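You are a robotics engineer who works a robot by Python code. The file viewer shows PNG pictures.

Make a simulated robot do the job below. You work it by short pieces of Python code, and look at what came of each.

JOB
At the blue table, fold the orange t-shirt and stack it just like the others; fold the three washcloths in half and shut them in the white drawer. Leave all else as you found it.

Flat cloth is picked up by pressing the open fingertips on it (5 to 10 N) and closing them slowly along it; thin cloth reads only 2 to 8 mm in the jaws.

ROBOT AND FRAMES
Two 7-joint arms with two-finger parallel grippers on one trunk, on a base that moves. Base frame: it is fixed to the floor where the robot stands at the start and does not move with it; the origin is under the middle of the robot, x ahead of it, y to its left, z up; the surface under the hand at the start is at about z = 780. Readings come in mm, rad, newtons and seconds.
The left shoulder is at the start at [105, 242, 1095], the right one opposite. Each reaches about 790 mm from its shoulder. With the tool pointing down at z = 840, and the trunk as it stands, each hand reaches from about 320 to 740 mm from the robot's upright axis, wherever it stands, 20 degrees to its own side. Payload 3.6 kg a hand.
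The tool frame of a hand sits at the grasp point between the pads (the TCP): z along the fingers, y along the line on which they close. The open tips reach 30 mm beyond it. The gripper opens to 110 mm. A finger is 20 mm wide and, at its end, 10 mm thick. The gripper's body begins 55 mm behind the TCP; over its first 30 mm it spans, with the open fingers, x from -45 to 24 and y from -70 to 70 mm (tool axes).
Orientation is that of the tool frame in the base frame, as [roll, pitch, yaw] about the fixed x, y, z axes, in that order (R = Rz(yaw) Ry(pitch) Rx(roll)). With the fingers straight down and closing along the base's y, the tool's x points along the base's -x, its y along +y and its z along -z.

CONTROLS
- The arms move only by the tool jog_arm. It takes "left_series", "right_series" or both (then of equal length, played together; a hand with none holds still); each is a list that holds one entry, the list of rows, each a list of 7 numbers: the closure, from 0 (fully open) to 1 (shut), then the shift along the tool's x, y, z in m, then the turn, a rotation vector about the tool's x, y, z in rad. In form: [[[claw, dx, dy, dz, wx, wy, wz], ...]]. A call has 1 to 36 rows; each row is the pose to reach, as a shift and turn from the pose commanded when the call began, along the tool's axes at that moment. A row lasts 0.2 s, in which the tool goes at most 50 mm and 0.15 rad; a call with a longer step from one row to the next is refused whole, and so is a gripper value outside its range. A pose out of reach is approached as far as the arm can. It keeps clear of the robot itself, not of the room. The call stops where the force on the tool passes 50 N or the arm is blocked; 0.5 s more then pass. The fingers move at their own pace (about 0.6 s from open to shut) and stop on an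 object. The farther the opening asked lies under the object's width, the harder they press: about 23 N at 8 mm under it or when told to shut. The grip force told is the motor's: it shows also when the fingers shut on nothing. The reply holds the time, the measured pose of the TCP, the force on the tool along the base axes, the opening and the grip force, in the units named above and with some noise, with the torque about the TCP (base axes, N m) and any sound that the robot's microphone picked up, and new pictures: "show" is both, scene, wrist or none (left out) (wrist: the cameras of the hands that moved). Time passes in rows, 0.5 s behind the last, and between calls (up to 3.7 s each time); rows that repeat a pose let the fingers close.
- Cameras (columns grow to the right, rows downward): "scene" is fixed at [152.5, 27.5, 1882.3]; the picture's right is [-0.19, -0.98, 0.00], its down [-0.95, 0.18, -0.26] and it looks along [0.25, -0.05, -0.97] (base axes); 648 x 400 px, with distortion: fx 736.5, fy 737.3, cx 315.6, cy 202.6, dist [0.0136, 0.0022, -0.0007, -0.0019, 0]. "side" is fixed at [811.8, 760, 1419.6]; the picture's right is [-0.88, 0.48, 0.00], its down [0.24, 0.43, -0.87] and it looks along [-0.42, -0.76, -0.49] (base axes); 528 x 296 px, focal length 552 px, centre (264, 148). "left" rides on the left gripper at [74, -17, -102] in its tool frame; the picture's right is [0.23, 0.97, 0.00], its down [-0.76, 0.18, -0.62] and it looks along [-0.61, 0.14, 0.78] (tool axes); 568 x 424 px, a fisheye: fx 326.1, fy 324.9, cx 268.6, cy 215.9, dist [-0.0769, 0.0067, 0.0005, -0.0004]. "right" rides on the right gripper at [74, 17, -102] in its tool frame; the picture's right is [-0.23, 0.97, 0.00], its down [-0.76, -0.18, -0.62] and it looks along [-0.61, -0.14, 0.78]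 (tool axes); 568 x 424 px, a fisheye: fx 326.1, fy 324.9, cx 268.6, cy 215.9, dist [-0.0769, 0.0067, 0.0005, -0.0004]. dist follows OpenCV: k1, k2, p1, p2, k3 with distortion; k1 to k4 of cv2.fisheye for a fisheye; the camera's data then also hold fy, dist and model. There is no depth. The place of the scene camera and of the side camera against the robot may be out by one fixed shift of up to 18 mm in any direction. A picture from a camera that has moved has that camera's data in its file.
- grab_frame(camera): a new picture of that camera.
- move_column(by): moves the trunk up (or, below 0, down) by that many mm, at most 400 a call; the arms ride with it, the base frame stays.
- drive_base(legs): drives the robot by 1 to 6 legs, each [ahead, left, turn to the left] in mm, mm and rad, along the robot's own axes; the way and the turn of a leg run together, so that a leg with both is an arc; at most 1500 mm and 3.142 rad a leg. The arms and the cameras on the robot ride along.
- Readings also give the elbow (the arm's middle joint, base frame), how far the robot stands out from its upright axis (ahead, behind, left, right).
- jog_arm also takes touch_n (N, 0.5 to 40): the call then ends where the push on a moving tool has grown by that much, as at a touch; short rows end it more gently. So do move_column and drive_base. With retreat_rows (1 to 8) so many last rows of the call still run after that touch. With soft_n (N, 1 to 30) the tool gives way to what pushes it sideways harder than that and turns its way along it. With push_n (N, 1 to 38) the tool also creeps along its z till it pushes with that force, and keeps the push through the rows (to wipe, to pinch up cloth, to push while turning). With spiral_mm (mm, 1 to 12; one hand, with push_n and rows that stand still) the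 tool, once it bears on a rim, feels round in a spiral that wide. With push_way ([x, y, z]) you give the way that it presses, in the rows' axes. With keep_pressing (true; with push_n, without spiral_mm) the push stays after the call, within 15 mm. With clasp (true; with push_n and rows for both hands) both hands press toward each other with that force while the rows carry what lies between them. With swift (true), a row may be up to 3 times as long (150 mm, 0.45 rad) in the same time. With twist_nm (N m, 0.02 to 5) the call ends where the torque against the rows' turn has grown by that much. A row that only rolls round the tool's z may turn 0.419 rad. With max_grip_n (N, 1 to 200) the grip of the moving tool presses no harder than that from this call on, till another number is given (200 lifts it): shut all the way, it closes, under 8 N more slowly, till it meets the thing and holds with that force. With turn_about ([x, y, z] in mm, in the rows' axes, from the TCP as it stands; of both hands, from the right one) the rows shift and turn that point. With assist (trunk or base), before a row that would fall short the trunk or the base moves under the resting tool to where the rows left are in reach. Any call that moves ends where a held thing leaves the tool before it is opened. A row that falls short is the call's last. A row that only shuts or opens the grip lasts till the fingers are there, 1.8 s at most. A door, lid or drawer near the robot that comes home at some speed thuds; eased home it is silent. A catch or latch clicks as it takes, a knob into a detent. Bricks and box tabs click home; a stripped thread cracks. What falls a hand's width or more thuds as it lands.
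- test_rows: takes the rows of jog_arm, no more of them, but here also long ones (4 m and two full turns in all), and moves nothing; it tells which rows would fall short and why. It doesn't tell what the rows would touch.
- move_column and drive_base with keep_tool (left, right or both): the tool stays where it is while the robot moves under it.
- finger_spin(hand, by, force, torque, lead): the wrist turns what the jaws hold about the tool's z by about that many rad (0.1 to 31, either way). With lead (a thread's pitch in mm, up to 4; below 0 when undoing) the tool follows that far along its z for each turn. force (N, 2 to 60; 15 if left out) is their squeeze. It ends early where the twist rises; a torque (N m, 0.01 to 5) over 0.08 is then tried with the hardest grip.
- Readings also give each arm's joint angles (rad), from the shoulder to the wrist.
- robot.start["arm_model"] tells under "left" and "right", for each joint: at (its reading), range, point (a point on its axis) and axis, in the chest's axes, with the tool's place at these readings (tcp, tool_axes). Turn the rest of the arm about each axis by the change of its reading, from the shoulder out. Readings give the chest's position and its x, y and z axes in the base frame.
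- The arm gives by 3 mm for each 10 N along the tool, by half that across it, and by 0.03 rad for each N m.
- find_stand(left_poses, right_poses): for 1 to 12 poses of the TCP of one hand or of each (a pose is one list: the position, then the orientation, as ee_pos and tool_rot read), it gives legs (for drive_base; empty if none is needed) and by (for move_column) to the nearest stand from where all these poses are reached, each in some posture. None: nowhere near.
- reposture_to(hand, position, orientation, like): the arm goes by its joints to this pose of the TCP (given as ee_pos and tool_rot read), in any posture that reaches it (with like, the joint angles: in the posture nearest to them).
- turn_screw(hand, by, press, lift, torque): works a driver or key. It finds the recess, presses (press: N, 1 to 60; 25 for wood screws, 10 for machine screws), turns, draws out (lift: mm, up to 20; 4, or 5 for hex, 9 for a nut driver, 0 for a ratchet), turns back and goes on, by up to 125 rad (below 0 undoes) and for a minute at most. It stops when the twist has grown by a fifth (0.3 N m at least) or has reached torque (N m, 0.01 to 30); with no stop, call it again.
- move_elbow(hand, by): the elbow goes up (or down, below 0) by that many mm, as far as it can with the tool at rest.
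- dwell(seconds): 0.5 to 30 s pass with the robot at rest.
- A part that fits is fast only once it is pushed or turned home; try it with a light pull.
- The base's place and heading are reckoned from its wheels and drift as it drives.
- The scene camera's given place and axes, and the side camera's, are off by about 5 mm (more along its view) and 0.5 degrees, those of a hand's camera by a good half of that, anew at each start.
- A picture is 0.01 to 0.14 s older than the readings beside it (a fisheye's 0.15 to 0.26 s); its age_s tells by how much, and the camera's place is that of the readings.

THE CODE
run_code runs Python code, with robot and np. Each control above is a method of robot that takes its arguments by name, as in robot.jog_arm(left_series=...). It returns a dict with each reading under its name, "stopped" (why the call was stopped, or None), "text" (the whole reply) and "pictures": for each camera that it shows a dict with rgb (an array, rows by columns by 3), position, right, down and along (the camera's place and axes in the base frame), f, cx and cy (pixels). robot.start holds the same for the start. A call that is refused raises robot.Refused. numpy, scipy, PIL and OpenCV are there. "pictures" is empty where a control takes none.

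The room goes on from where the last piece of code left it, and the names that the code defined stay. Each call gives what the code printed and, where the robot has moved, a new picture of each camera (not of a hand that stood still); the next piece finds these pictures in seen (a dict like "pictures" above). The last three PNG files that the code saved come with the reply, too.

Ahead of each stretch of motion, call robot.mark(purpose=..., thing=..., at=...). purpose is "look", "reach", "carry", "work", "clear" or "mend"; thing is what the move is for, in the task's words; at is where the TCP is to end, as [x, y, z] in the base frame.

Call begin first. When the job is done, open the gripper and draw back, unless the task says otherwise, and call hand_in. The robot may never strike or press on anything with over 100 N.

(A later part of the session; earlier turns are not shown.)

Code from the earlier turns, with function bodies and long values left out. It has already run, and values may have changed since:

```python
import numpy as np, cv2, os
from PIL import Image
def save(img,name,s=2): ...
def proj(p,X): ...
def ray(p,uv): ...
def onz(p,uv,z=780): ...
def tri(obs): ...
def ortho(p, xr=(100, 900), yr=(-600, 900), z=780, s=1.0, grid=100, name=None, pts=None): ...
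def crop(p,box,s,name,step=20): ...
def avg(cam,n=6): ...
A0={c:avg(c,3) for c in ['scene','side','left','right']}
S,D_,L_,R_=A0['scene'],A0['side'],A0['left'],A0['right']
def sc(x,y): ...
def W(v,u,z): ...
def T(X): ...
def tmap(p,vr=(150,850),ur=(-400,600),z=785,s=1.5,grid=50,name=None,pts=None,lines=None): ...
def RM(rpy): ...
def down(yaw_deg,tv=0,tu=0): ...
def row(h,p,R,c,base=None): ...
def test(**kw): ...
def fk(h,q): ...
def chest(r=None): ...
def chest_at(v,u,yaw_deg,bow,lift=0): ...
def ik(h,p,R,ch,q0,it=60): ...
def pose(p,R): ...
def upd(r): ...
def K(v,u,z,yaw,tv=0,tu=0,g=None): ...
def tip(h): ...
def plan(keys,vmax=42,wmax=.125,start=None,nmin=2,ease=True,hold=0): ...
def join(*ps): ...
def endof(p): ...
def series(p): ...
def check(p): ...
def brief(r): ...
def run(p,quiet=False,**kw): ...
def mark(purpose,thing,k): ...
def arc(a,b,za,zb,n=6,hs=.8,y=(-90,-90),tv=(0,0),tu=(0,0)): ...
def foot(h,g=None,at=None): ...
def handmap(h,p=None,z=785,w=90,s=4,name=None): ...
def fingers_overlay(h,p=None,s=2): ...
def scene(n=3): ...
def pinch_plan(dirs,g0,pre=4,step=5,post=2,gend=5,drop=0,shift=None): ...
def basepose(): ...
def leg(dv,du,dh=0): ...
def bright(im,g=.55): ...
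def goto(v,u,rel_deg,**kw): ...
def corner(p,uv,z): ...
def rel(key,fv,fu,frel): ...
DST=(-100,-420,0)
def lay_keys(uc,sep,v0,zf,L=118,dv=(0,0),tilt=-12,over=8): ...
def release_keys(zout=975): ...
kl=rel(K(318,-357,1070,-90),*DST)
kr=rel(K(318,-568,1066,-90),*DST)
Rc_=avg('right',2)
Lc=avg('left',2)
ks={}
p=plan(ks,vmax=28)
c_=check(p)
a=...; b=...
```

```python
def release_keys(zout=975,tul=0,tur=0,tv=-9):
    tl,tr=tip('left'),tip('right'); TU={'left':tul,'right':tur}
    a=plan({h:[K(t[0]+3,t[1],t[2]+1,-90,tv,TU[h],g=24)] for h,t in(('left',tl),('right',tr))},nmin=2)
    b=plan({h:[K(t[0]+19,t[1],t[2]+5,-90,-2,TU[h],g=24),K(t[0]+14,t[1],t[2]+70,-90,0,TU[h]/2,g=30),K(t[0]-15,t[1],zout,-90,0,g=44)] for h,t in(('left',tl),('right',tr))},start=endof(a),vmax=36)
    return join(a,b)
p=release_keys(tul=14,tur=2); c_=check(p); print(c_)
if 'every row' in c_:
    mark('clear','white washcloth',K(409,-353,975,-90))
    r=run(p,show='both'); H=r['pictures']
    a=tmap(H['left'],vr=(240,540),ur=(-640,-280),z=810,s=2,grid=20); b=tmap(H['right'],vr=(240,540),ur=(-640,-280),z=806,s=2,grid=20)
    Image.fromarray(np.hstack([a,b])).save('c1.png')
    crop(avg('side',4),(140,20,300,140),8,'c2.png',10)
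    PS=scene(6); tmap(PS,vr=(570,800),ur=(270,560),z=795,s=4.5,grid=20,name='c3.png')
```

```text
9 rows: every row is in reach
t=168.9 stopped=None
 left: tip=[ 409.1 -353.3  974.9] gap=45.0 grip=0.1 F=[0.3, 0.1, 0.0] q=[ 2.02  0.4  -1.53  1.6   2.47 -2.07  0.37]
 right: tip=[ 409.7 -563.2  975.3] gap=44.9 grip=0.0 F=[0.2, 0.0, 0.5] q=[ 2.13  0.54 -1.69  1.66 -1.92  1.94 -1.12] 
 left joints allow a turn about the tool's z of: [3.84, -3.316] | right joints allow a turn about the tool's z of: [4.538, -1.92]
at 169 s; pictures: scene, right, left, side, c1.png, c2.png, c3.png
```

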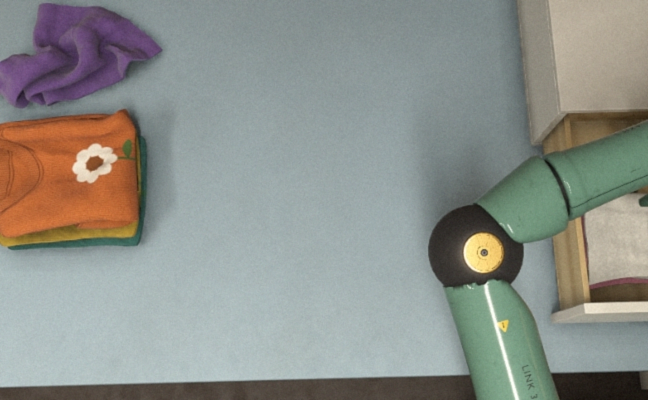

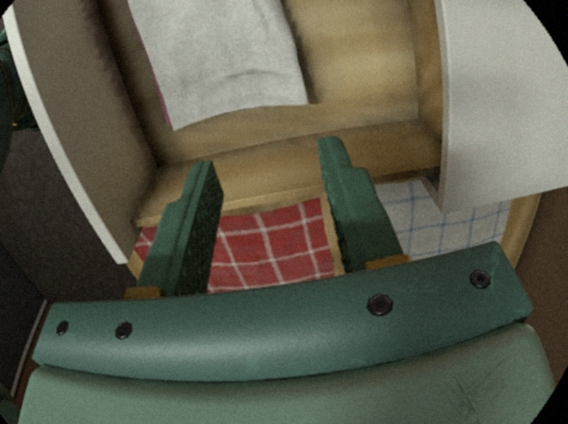

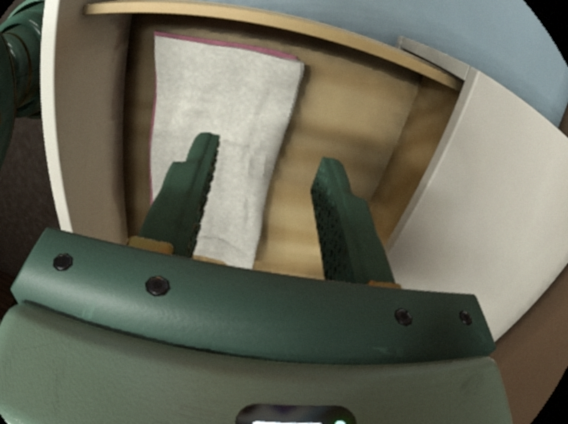

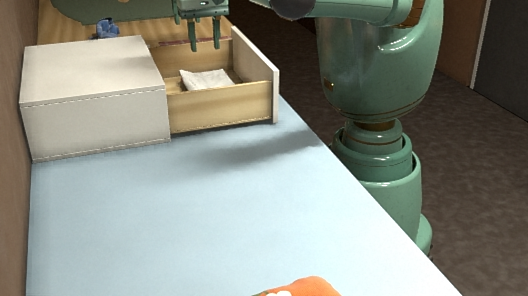

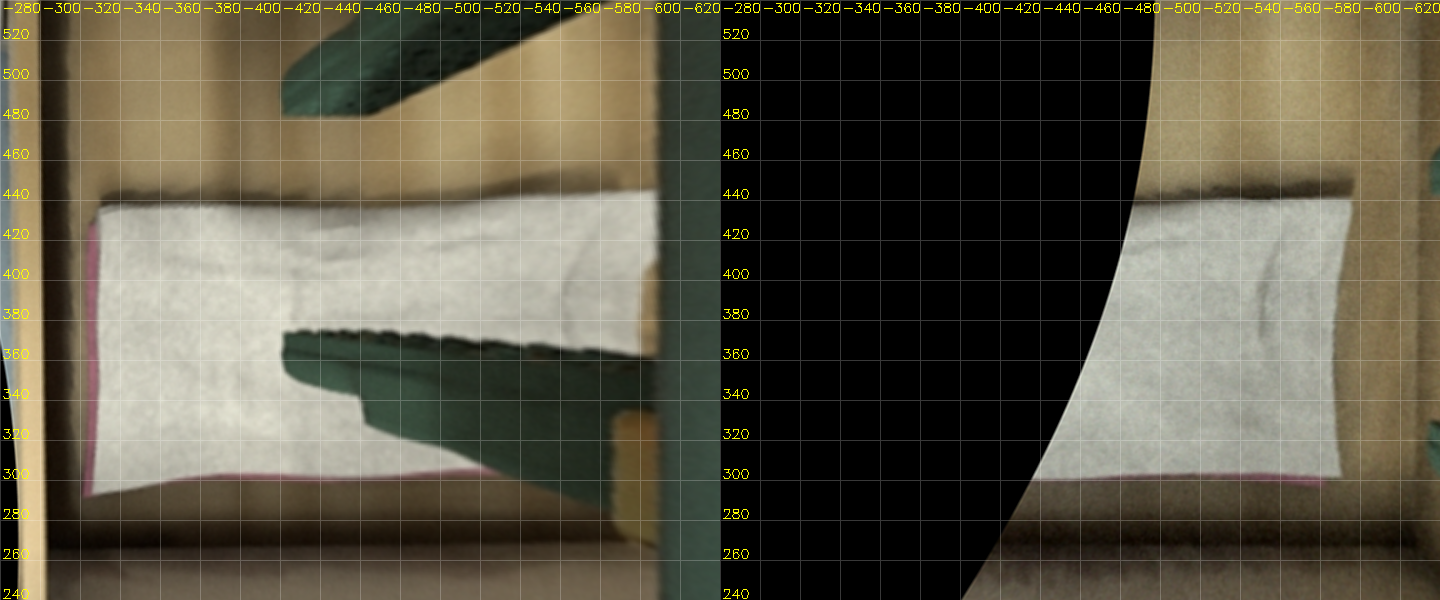

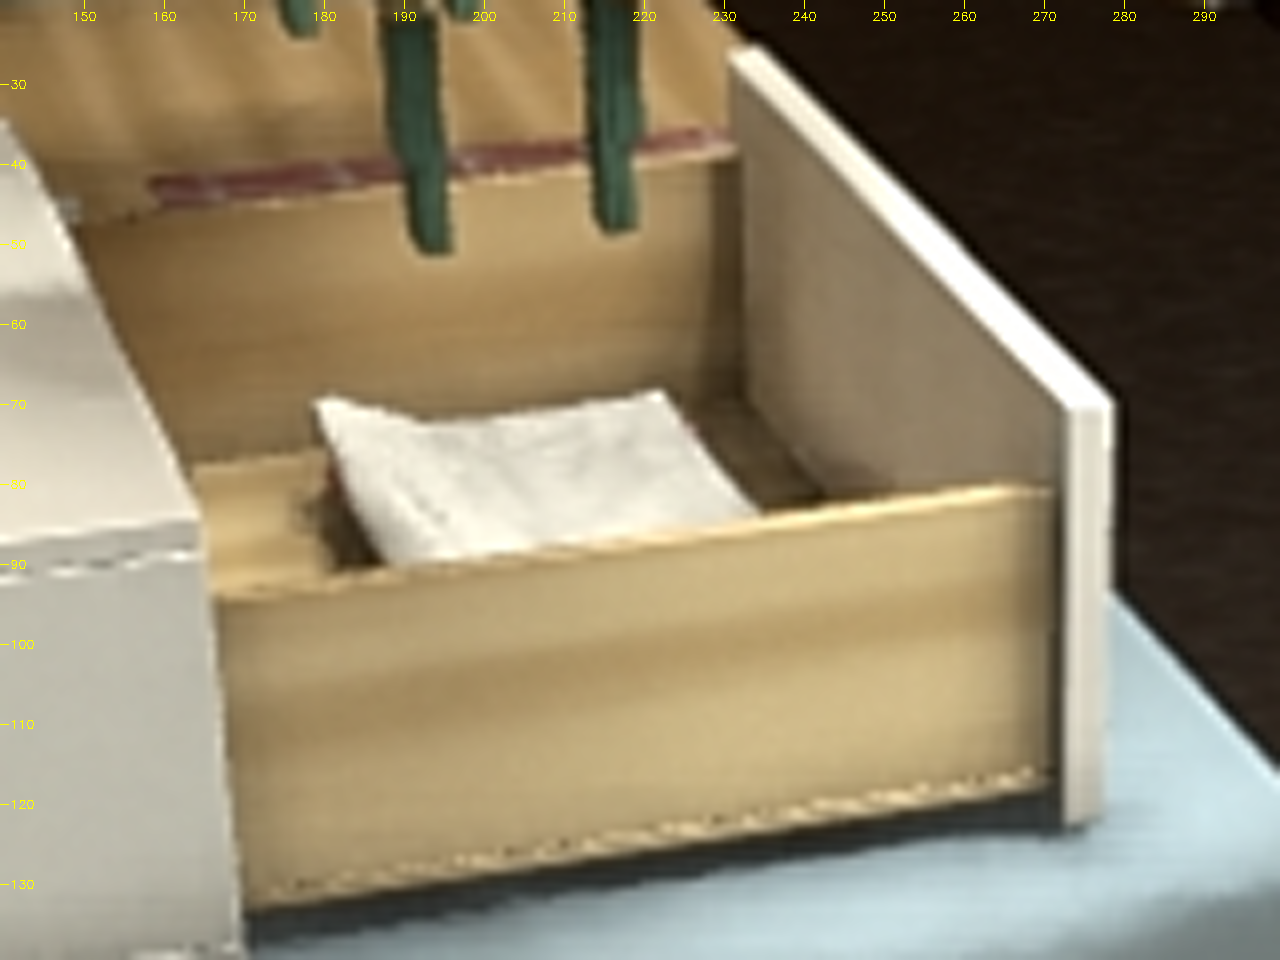

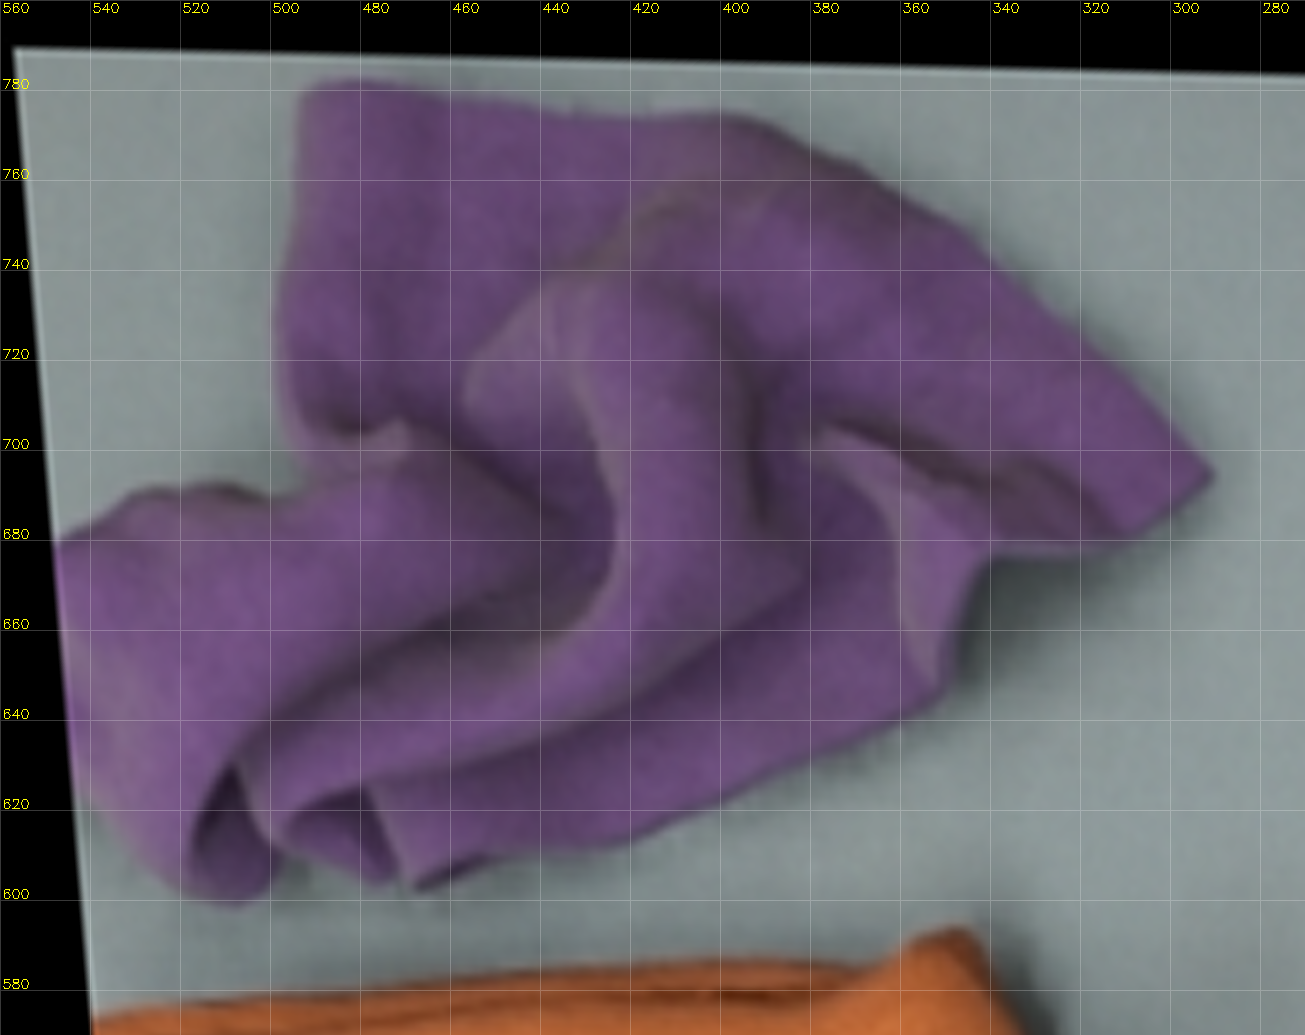

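```python
mark('reach','purple washcloth (two neighbouring corners)',K(622,441,870,5,20))
r=goto(-15,480,8)
a=plan({'left':[K(560,500,935,-40,10,0,g=36),K(618,445,875,6,20,0)],'right':[K(620,345,935,-90,0,3,g=32),K(695,326,865,-90,0,3)]})
b=plan({'left':[K(622,441,785,10,20,0)],'right':[K(703,326,781,-90,0,3)]},start=endof(a))
c_=check(join(a,b)); print(c_)
if 'every row' in c_:
    r=run(a,show='both'); H=r['pictures']
    a=tmap(H['left'],vr=(540,820),ur=(270,570),z=792,s=2.5,grid=20); b=tmap(H['right'],vr=(540,820),ur=(230,450),z=783,s=2.5,grid=20)
    Image.fromarray(np.hstack([a,b])).save('c1.png')
```

```text
leg [1.57097e+02 8.93135e+02 1.63000e-01] stopped None t 173.7 base [ -8.8 456.1] 7.2 tips [502. 598. 975.] [533. 391. 975.]
18 rows: every row is in reach
t=177.1 stopped=None
 left: tip=[617.9 445.3 874.8] gap=34.9 grip=0.0 F=[-0.2, -0.3, 0.0] q=[ 1.93 -0.13 -1.81  1.09  1.9  -1.48  1.67]
 right: tip=[694.8 326.  864.6] gap=31.9 grip=0.0 F=[0.0, 0.0, 0.8] q=[ 1.87  0.35 -1.77  0.8  -1.9   1.75 -1.55] 
 left joints allow a turn about the tool's z of: [4.712, -1.396] | right joints allow a turn about the tool's z of: [4.712, -1.396]
at 177 s; pictures: scene, right, left, side, c1.png
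```

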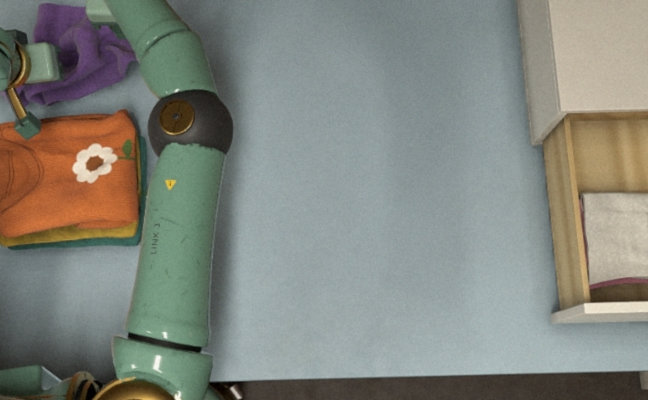

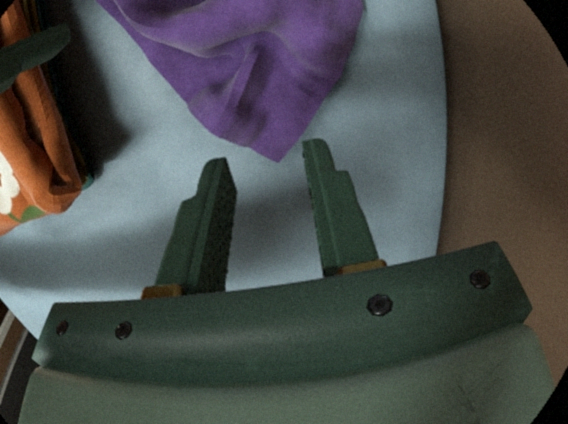

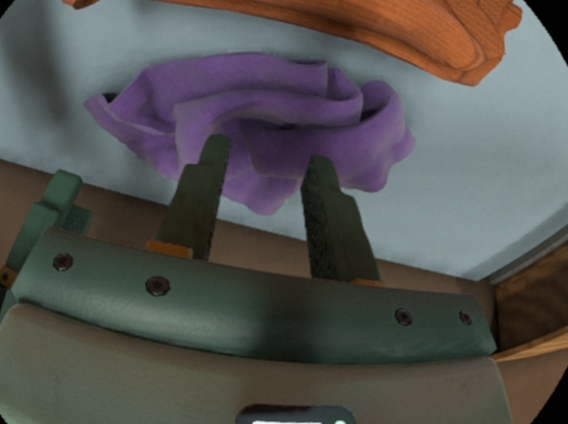

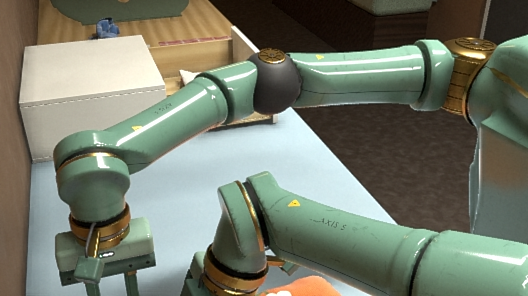

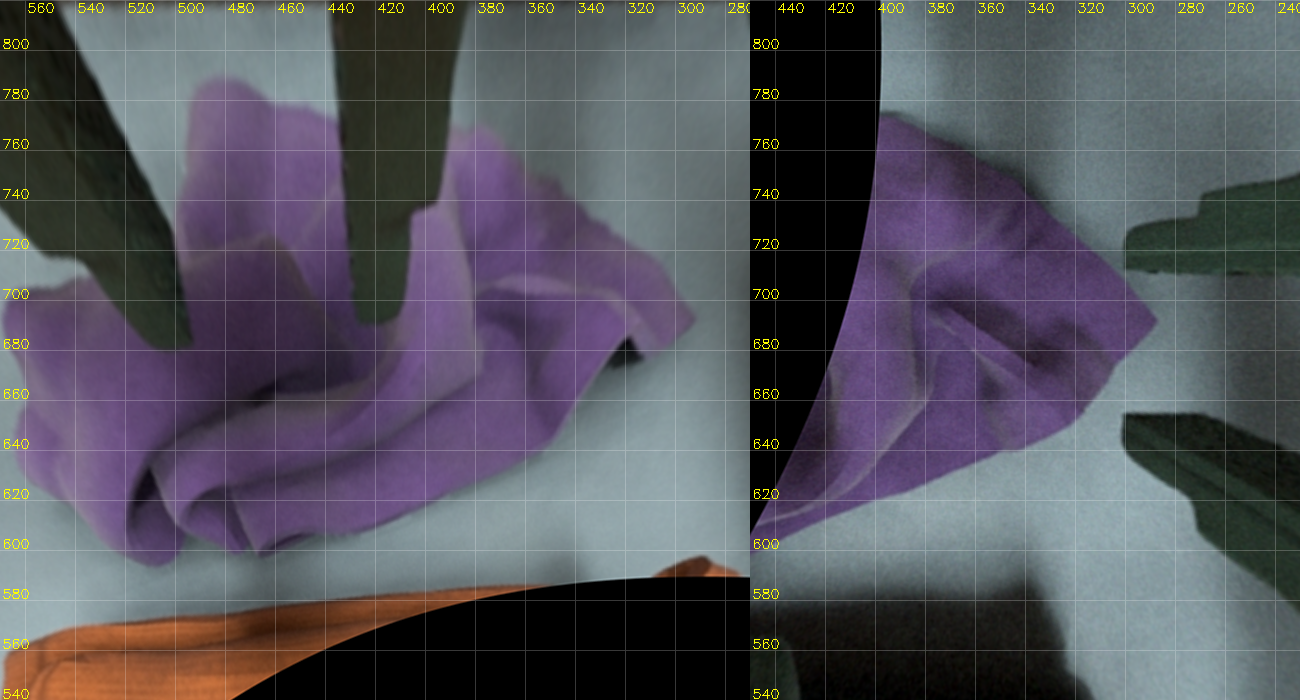

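```python
Lc=avg('left',5); Sx=scene(4)
crop(bright(Lc['rgb'],.8),(260,35,420,145),9,'c1.png',10)
X,e=tri([(Lc,(326,61)),(PS,proj(PS,W(602,468,795)))]); print(T(X).round(1),e)
X,e=tri([(Lc,(326,61)),(A0['left'],(362,237))]); print(T(X).round(1),e)
crop(bright(L_['rgb'],.8),(300,215,410,290),12,'c2.png',10)
```

```text
[604.1 470.4 783.6] [array([0.7, 4. ]), array([1.1, 1.6])]
[596.6 466.3 793. ] [array([-0.,  0.]), array([-0.,  0.])]
at 177 s; pictures: c1.png, c2.png
```

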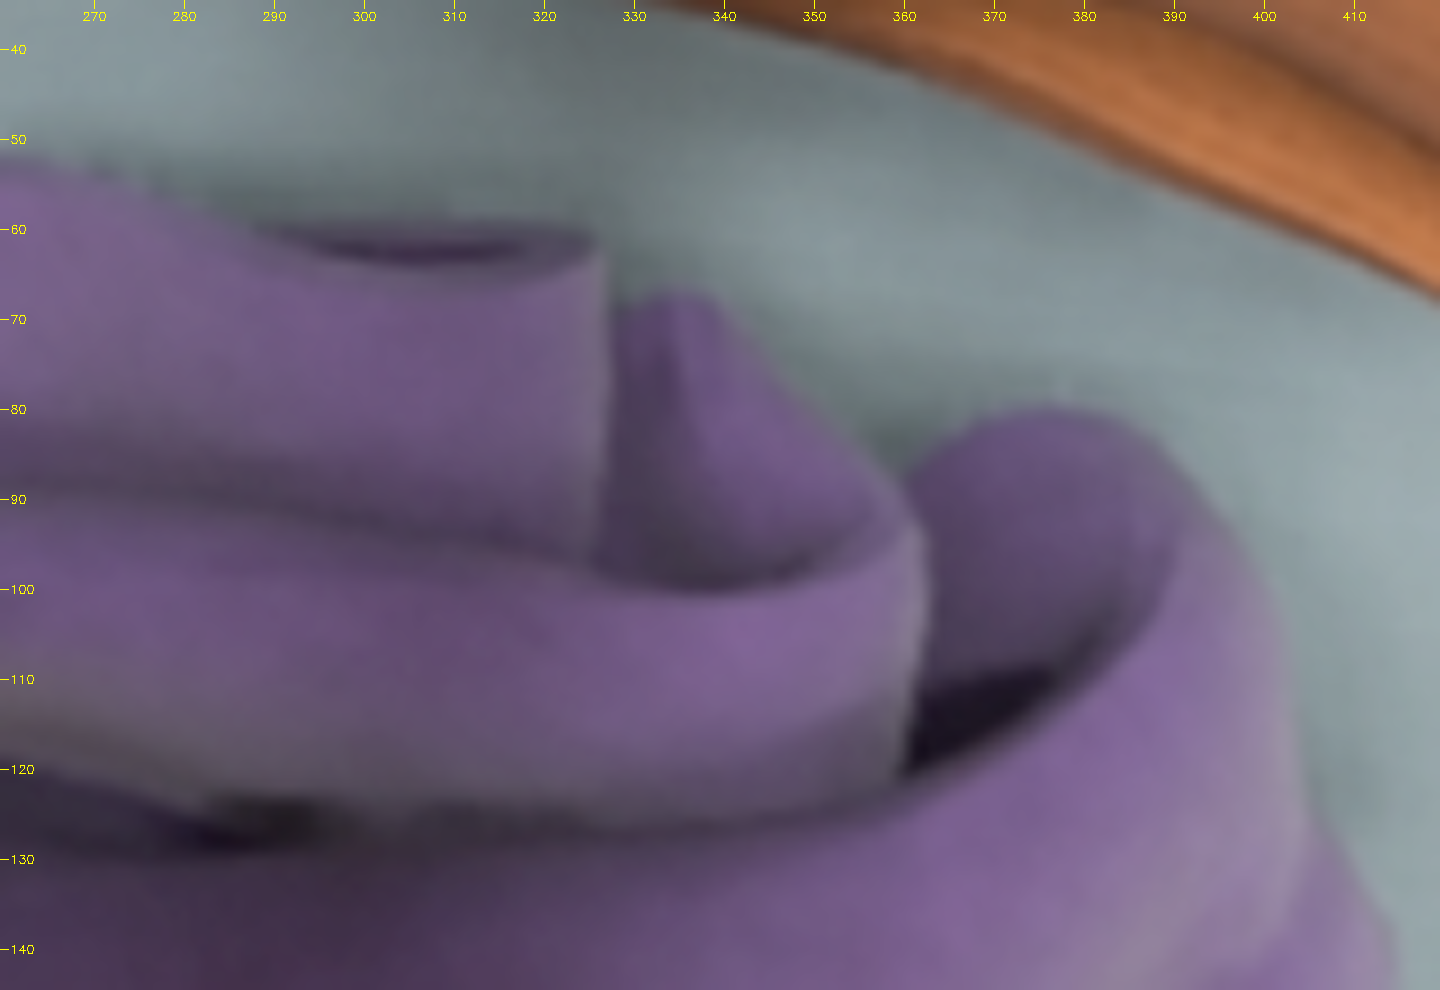

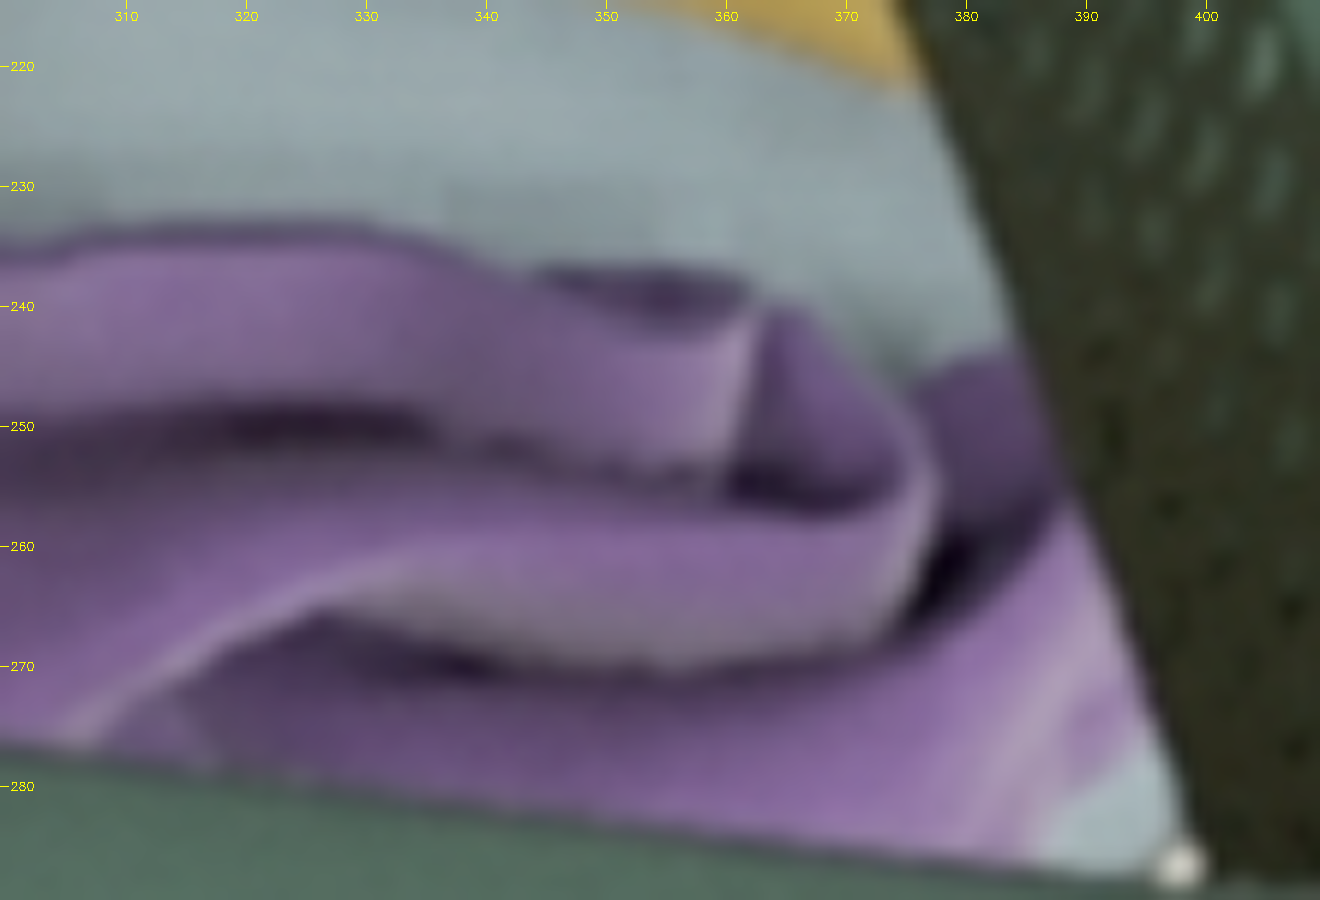

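```python
a=plan({'left':[K(622,438,830,12,12,0,g=36),K(623,437,797,13,12,0)],'right':[K(697,319,822,-90,0,3,g=33),K(697,318,792,-90,0,3)]},vmax=28)
b=plan({'left':[K(626,422,785,13,12,0)],'right':[K(697,318,780,-90,0,3)]},start=endof(a))
c_=check(join(a,b)); print(c_)
if 'every row' in c_:
    mark('reach','purple washcloth (two neighbouring corners)',K(623,437,787,13,12))
    r=run(a,quiet=True)
    mark('work','purple washcloth (pinch two corners)',K(626,422,787,13,12))
    r=run(pinch_plan({'left':(.22,-.975),'right':(0,0)},35,pre=5,gend=5,step=5,drop=3),push_n=6)
```

```text
6 rows: every row is in reach
t=181.1 stopped=None
 left: tip=[626.9 422.5 792.3] gap=4.0 grip=4.7 F=[0.1, 1.8, 4.3] q=[ 1.7  -0.38 -1.78  0.53  1.93 -1.47  1.48]
 right: tip=[696.6 319.2 778.6] gap=1.9 grip=2.0 F=[-0.4, -0.7, 5.3] q=[ 1.7   0.32 -1.75  0.7  -1.89  1.58 -1.55] 
 left joints allow a turn about the tool's z of: [4.363, -1.571] | right joints allow a turn about the tool's z of: [4.712, -1.396]
at 181 s; pictures: scene, right, left, side
```

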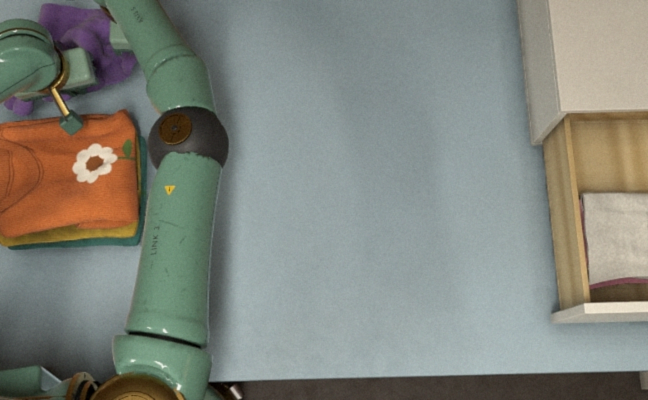

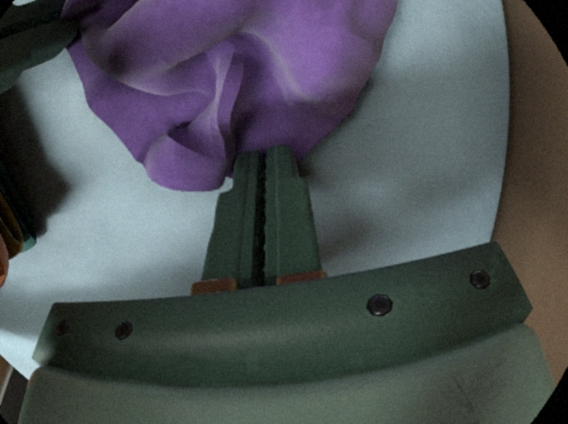

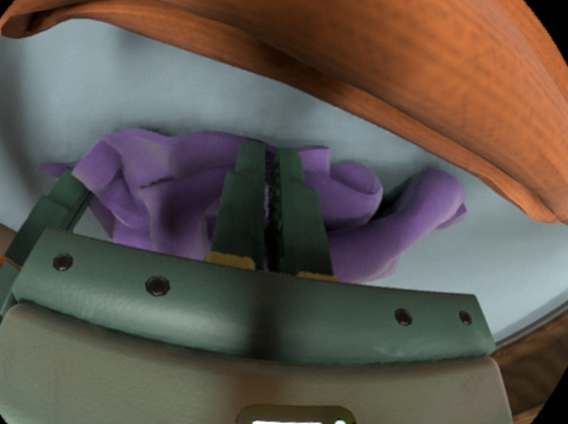

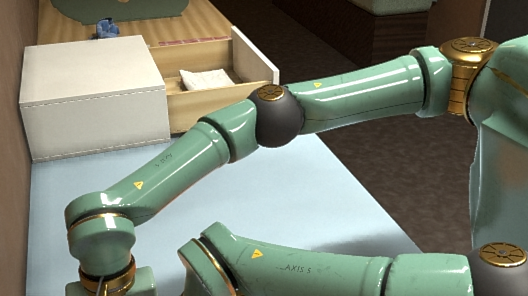

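```python
Lc=avg('left',4); Rc_=avg('right',4)
crop(bright(Rc_['rgb'],.7),(120,60,400,280),5,'c1.png',10)
crop(bright(Lc['rgb'],.7),(20,100,400,290),4,'c2.png',10)
```

```text
at 181 s; pictures: c1.png, c2.png
```

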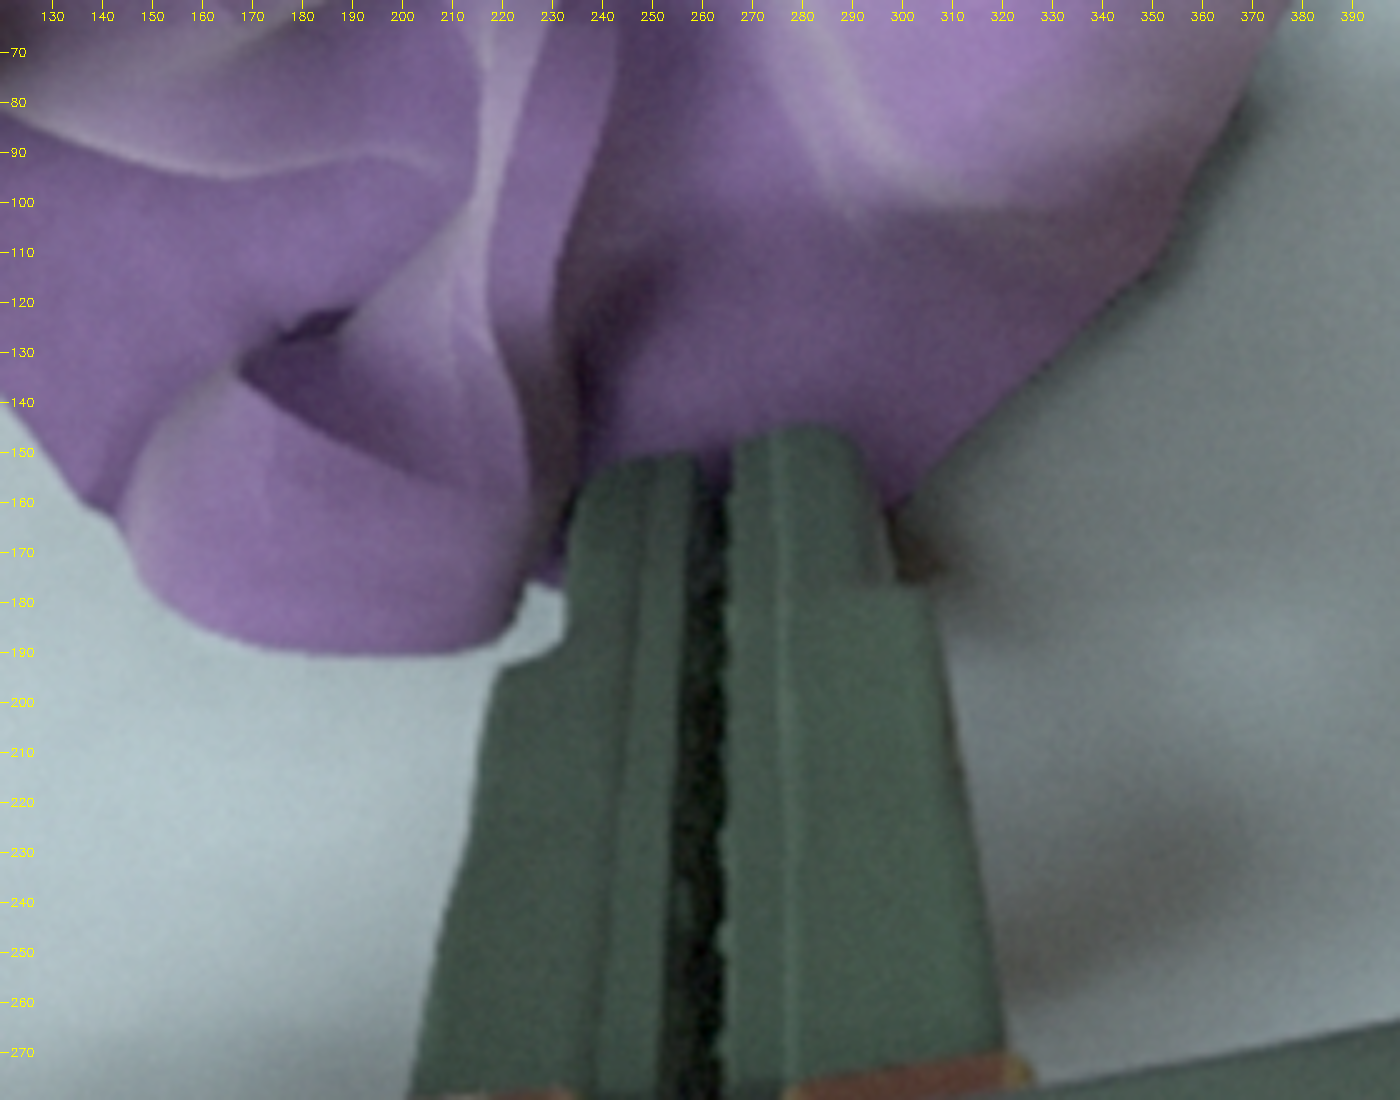

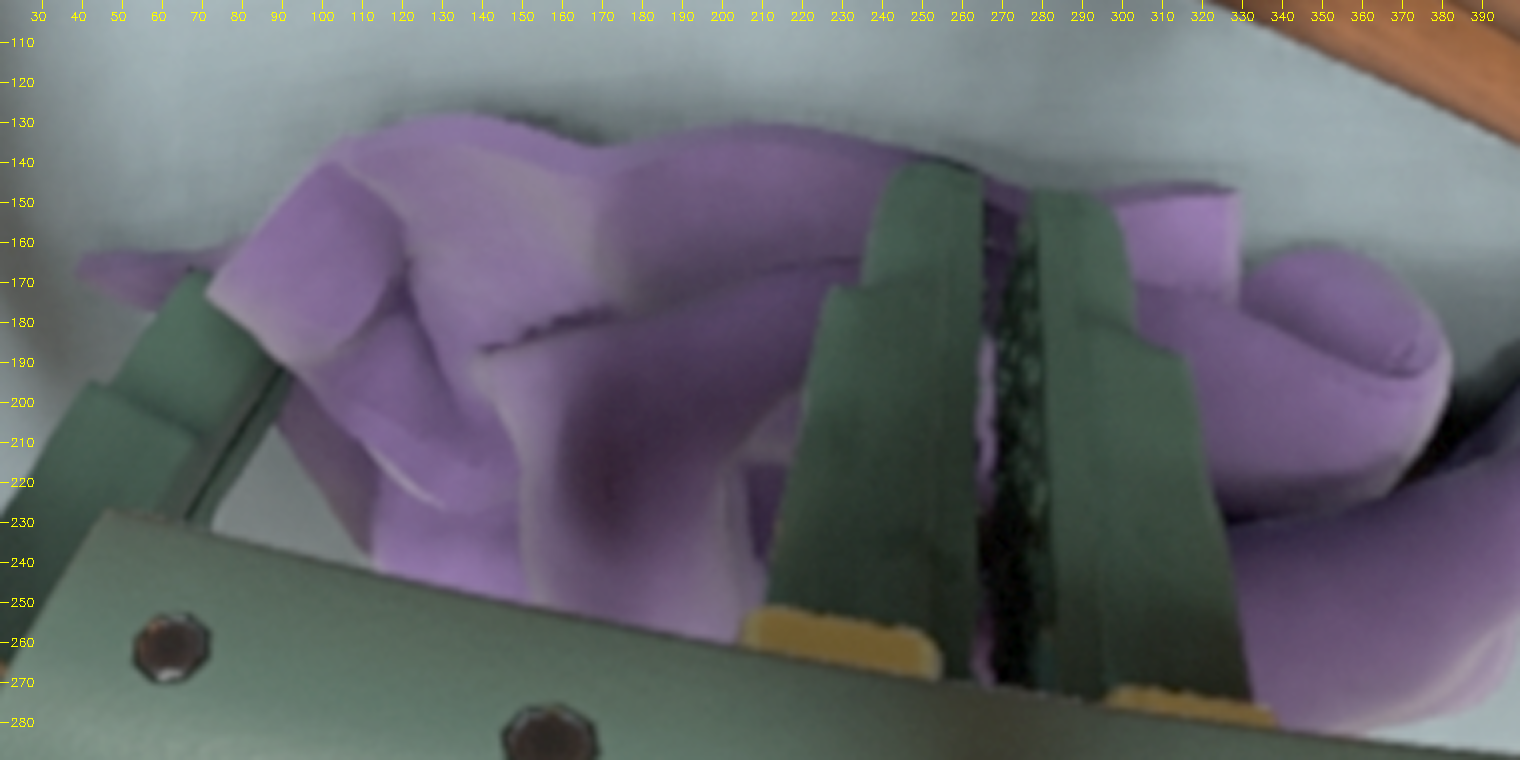

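```python
import inspect
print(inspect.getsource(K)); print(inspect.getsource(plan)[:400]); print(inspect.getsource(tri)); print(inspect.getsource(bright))
ps=scene(6); pl=avg('left',5); pr=avg('right',5); pd=avg('side',6)
tmap(ps,vr=(540,850),ur=(230,600),z=795,s=3,grid=50,name='a.png')
Image.fromarray(np.hstack([cv2.resize(pl['rgb'],None,fx=1.5,fy=1.5),cv2.resize(pr['rgb'],None,fx=1.5,fy=1.5)])).save('b.png')
Image.fromarray(np.hstack([cv2.resize(ps['rgb'],None,fx=1.4,fy=1.4),cv2.resize(pd['rgb'],(999,560))])).save('c.png')
```

```text
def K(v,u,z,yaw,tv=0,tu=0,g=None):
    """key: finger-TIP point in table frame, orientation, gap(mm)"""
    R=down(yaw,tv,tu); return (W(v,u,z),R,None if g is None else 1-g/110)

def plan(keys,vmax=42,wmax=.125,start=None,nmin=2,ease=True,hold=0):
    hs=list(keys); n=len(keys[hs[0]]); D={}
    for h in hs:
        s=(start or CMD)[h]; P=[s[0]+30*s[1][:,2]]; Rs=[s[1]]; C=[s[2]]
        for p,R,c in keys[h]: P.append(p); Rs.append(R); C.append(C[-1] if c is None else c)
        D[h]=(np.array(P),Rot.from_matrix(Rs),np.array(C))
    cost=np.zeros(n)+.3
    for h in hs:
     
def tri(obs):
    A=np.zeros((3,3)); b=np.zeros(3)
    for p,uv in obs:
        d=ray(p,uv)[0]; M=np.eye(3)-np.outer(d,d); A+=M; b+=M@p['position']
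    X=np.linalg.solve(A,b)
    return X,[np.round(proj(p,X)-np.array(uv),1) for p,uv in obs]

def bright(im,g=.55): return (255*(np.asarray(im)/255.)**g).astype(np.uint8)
at 181 s; pictures: a.png, b.png, c.png
```

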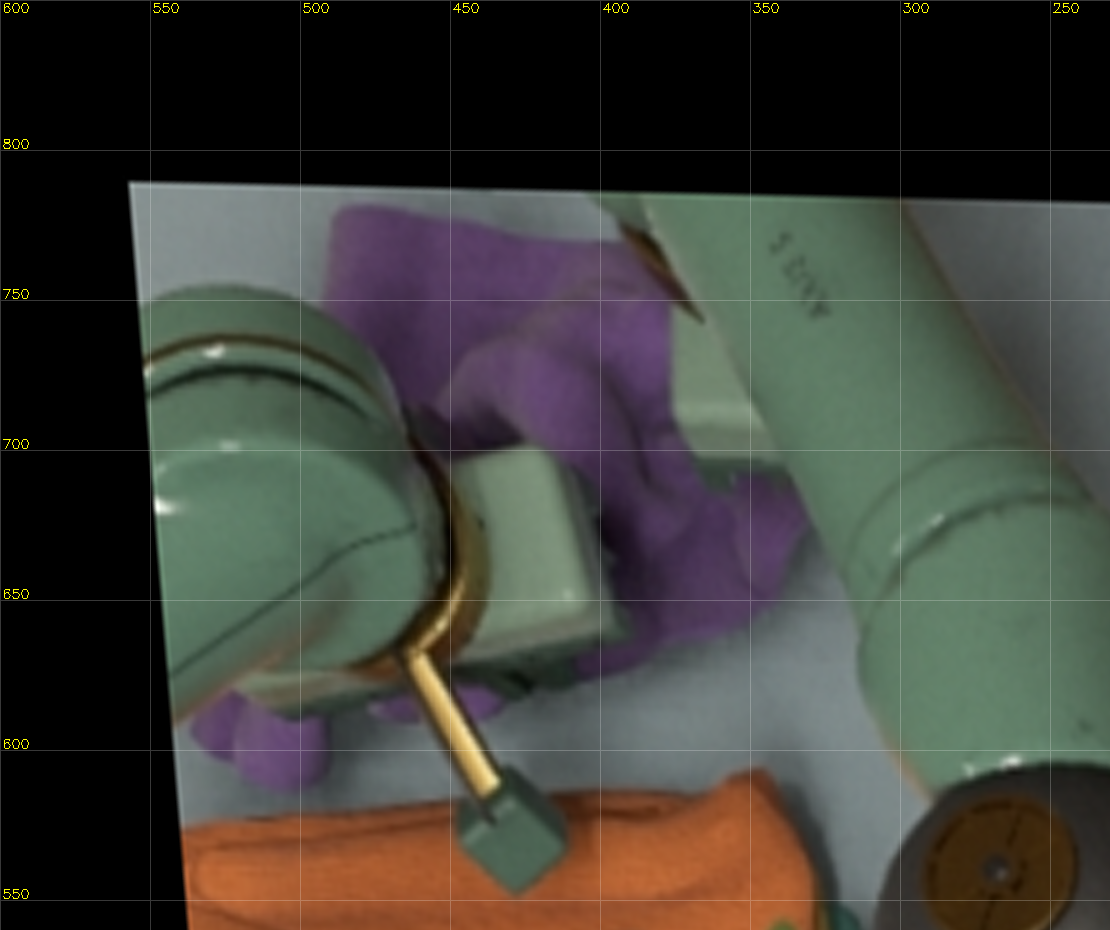

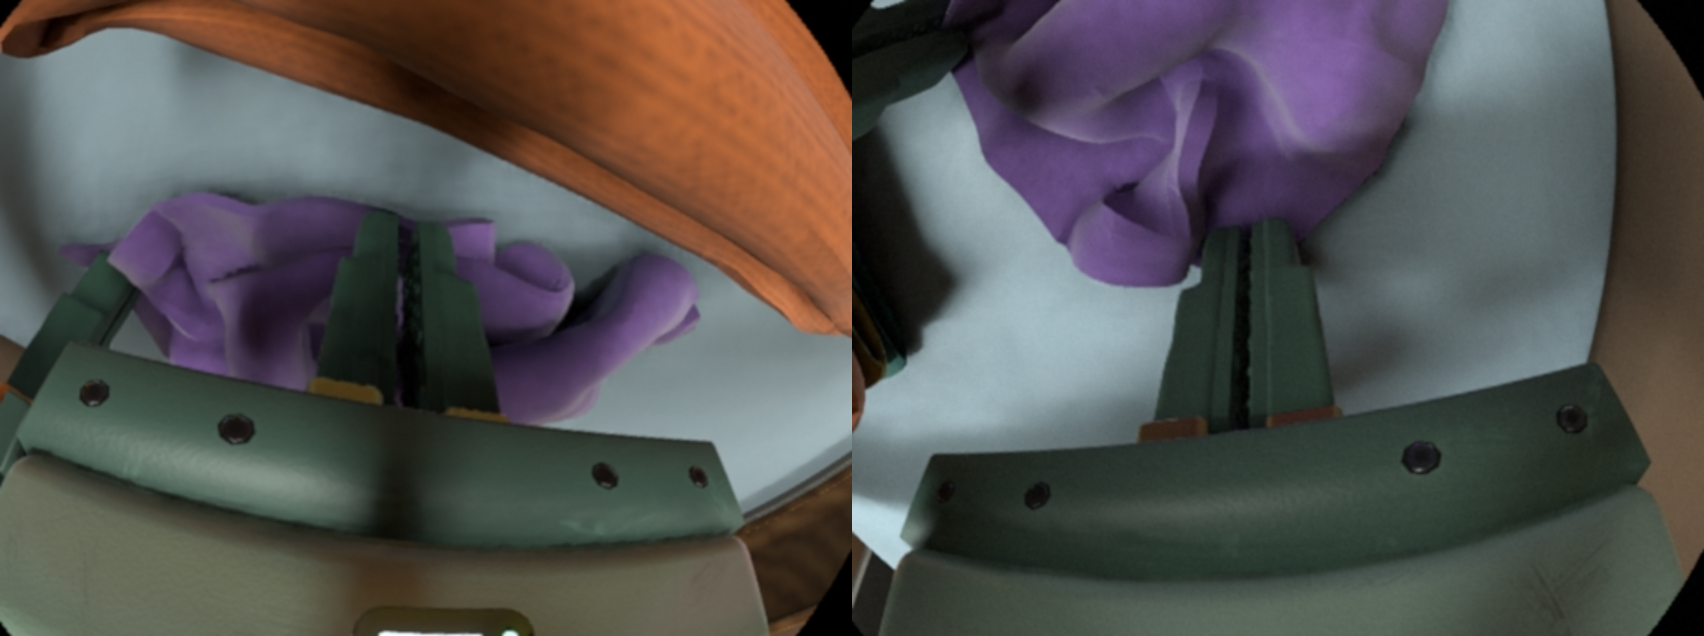

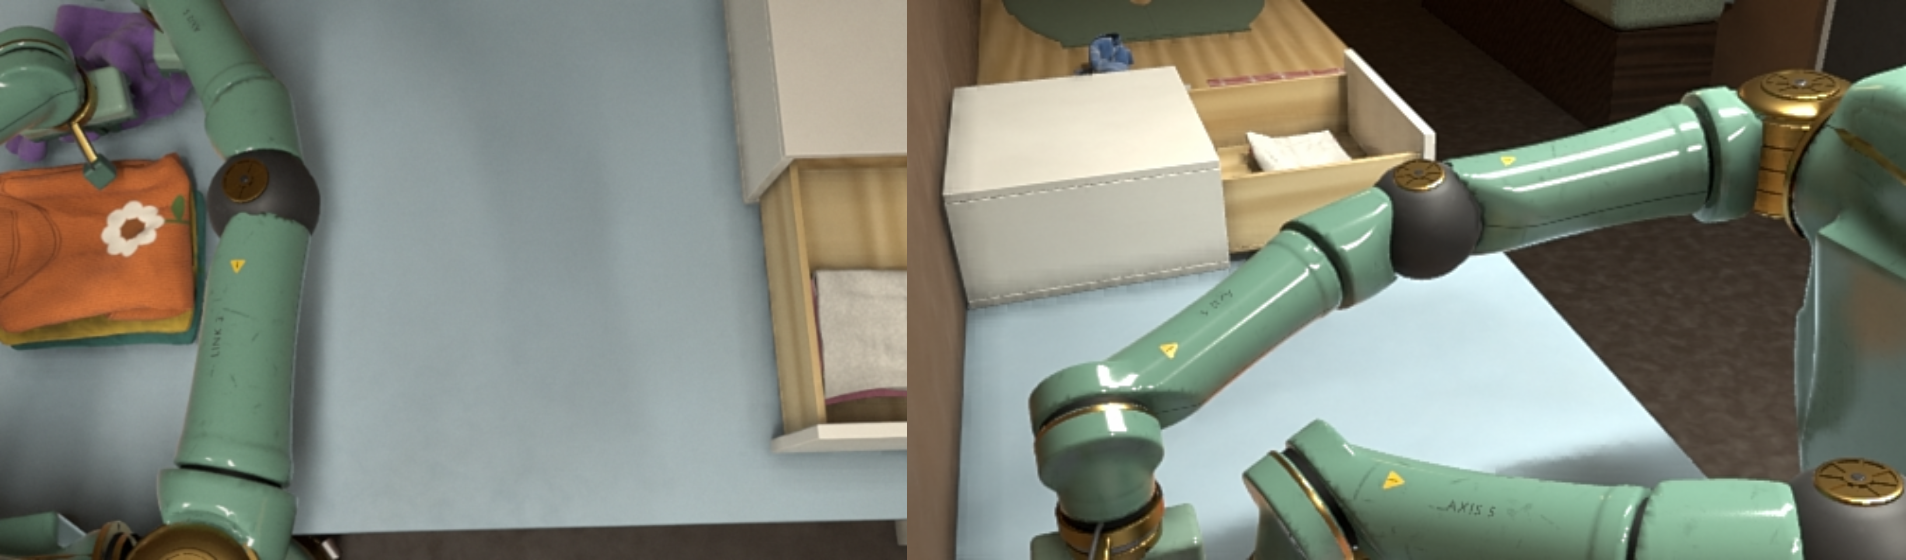

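```python
tl,tr=tip('left'),tip('right')
kl=K(tl[0]-2,tl[1],tl[2]+22,13,12); kr=K(tr[0]-2,tr[1],tr[2]+28,-90,0,3)
p=plan({'left':[kl],'right':[kr]},vmax=12,nmin=3)
print(check(p))
mark('carry','purple washcloth',kr)
r=run(p,show='both')
pl=avg('left',4); pr=avg('right',4)
Image.fromarray(np.hstack([cv2.resize(bright(pl['rgb'],.8),None,fx=1.5,fy=1.5),cv2.resize(bright(pr['rgb'],.8),None,fx=1.5,fy=1.5)])).save('b.png')
```

```text
4 rows: every row is in reach
t=182.1 stopped=stopped in row 4 (right hand): the held thing left the tool; the commanded pose is now the measured one
 left: tip=[625.8 421.7 810.6] gap=4.0 grip=5.5 F=[0.0, 0.2, 0.0] q=[ 1.73 -0.36 -1.76  0.58  1.96 -1.52  1.51]
 right: tip=[695.3 319.7 802.6] gap=0.9 grip=0.0 F=[0.3, -0.1, 0.5] q=[ 1.75  0.34 -1.76  0.76 -1.9   1.63 -1.54] 
 left joints allow a turn about the tool's z of: [4.538, -1.571] | right joints allow a turn about the tool's z of: [4.712, -1.396] | stopped in row 4 (right hand): the held thing left the tool; the commanded pose is now the measured one
at 182 s; pictures: scene, right, left, side, b.png
```

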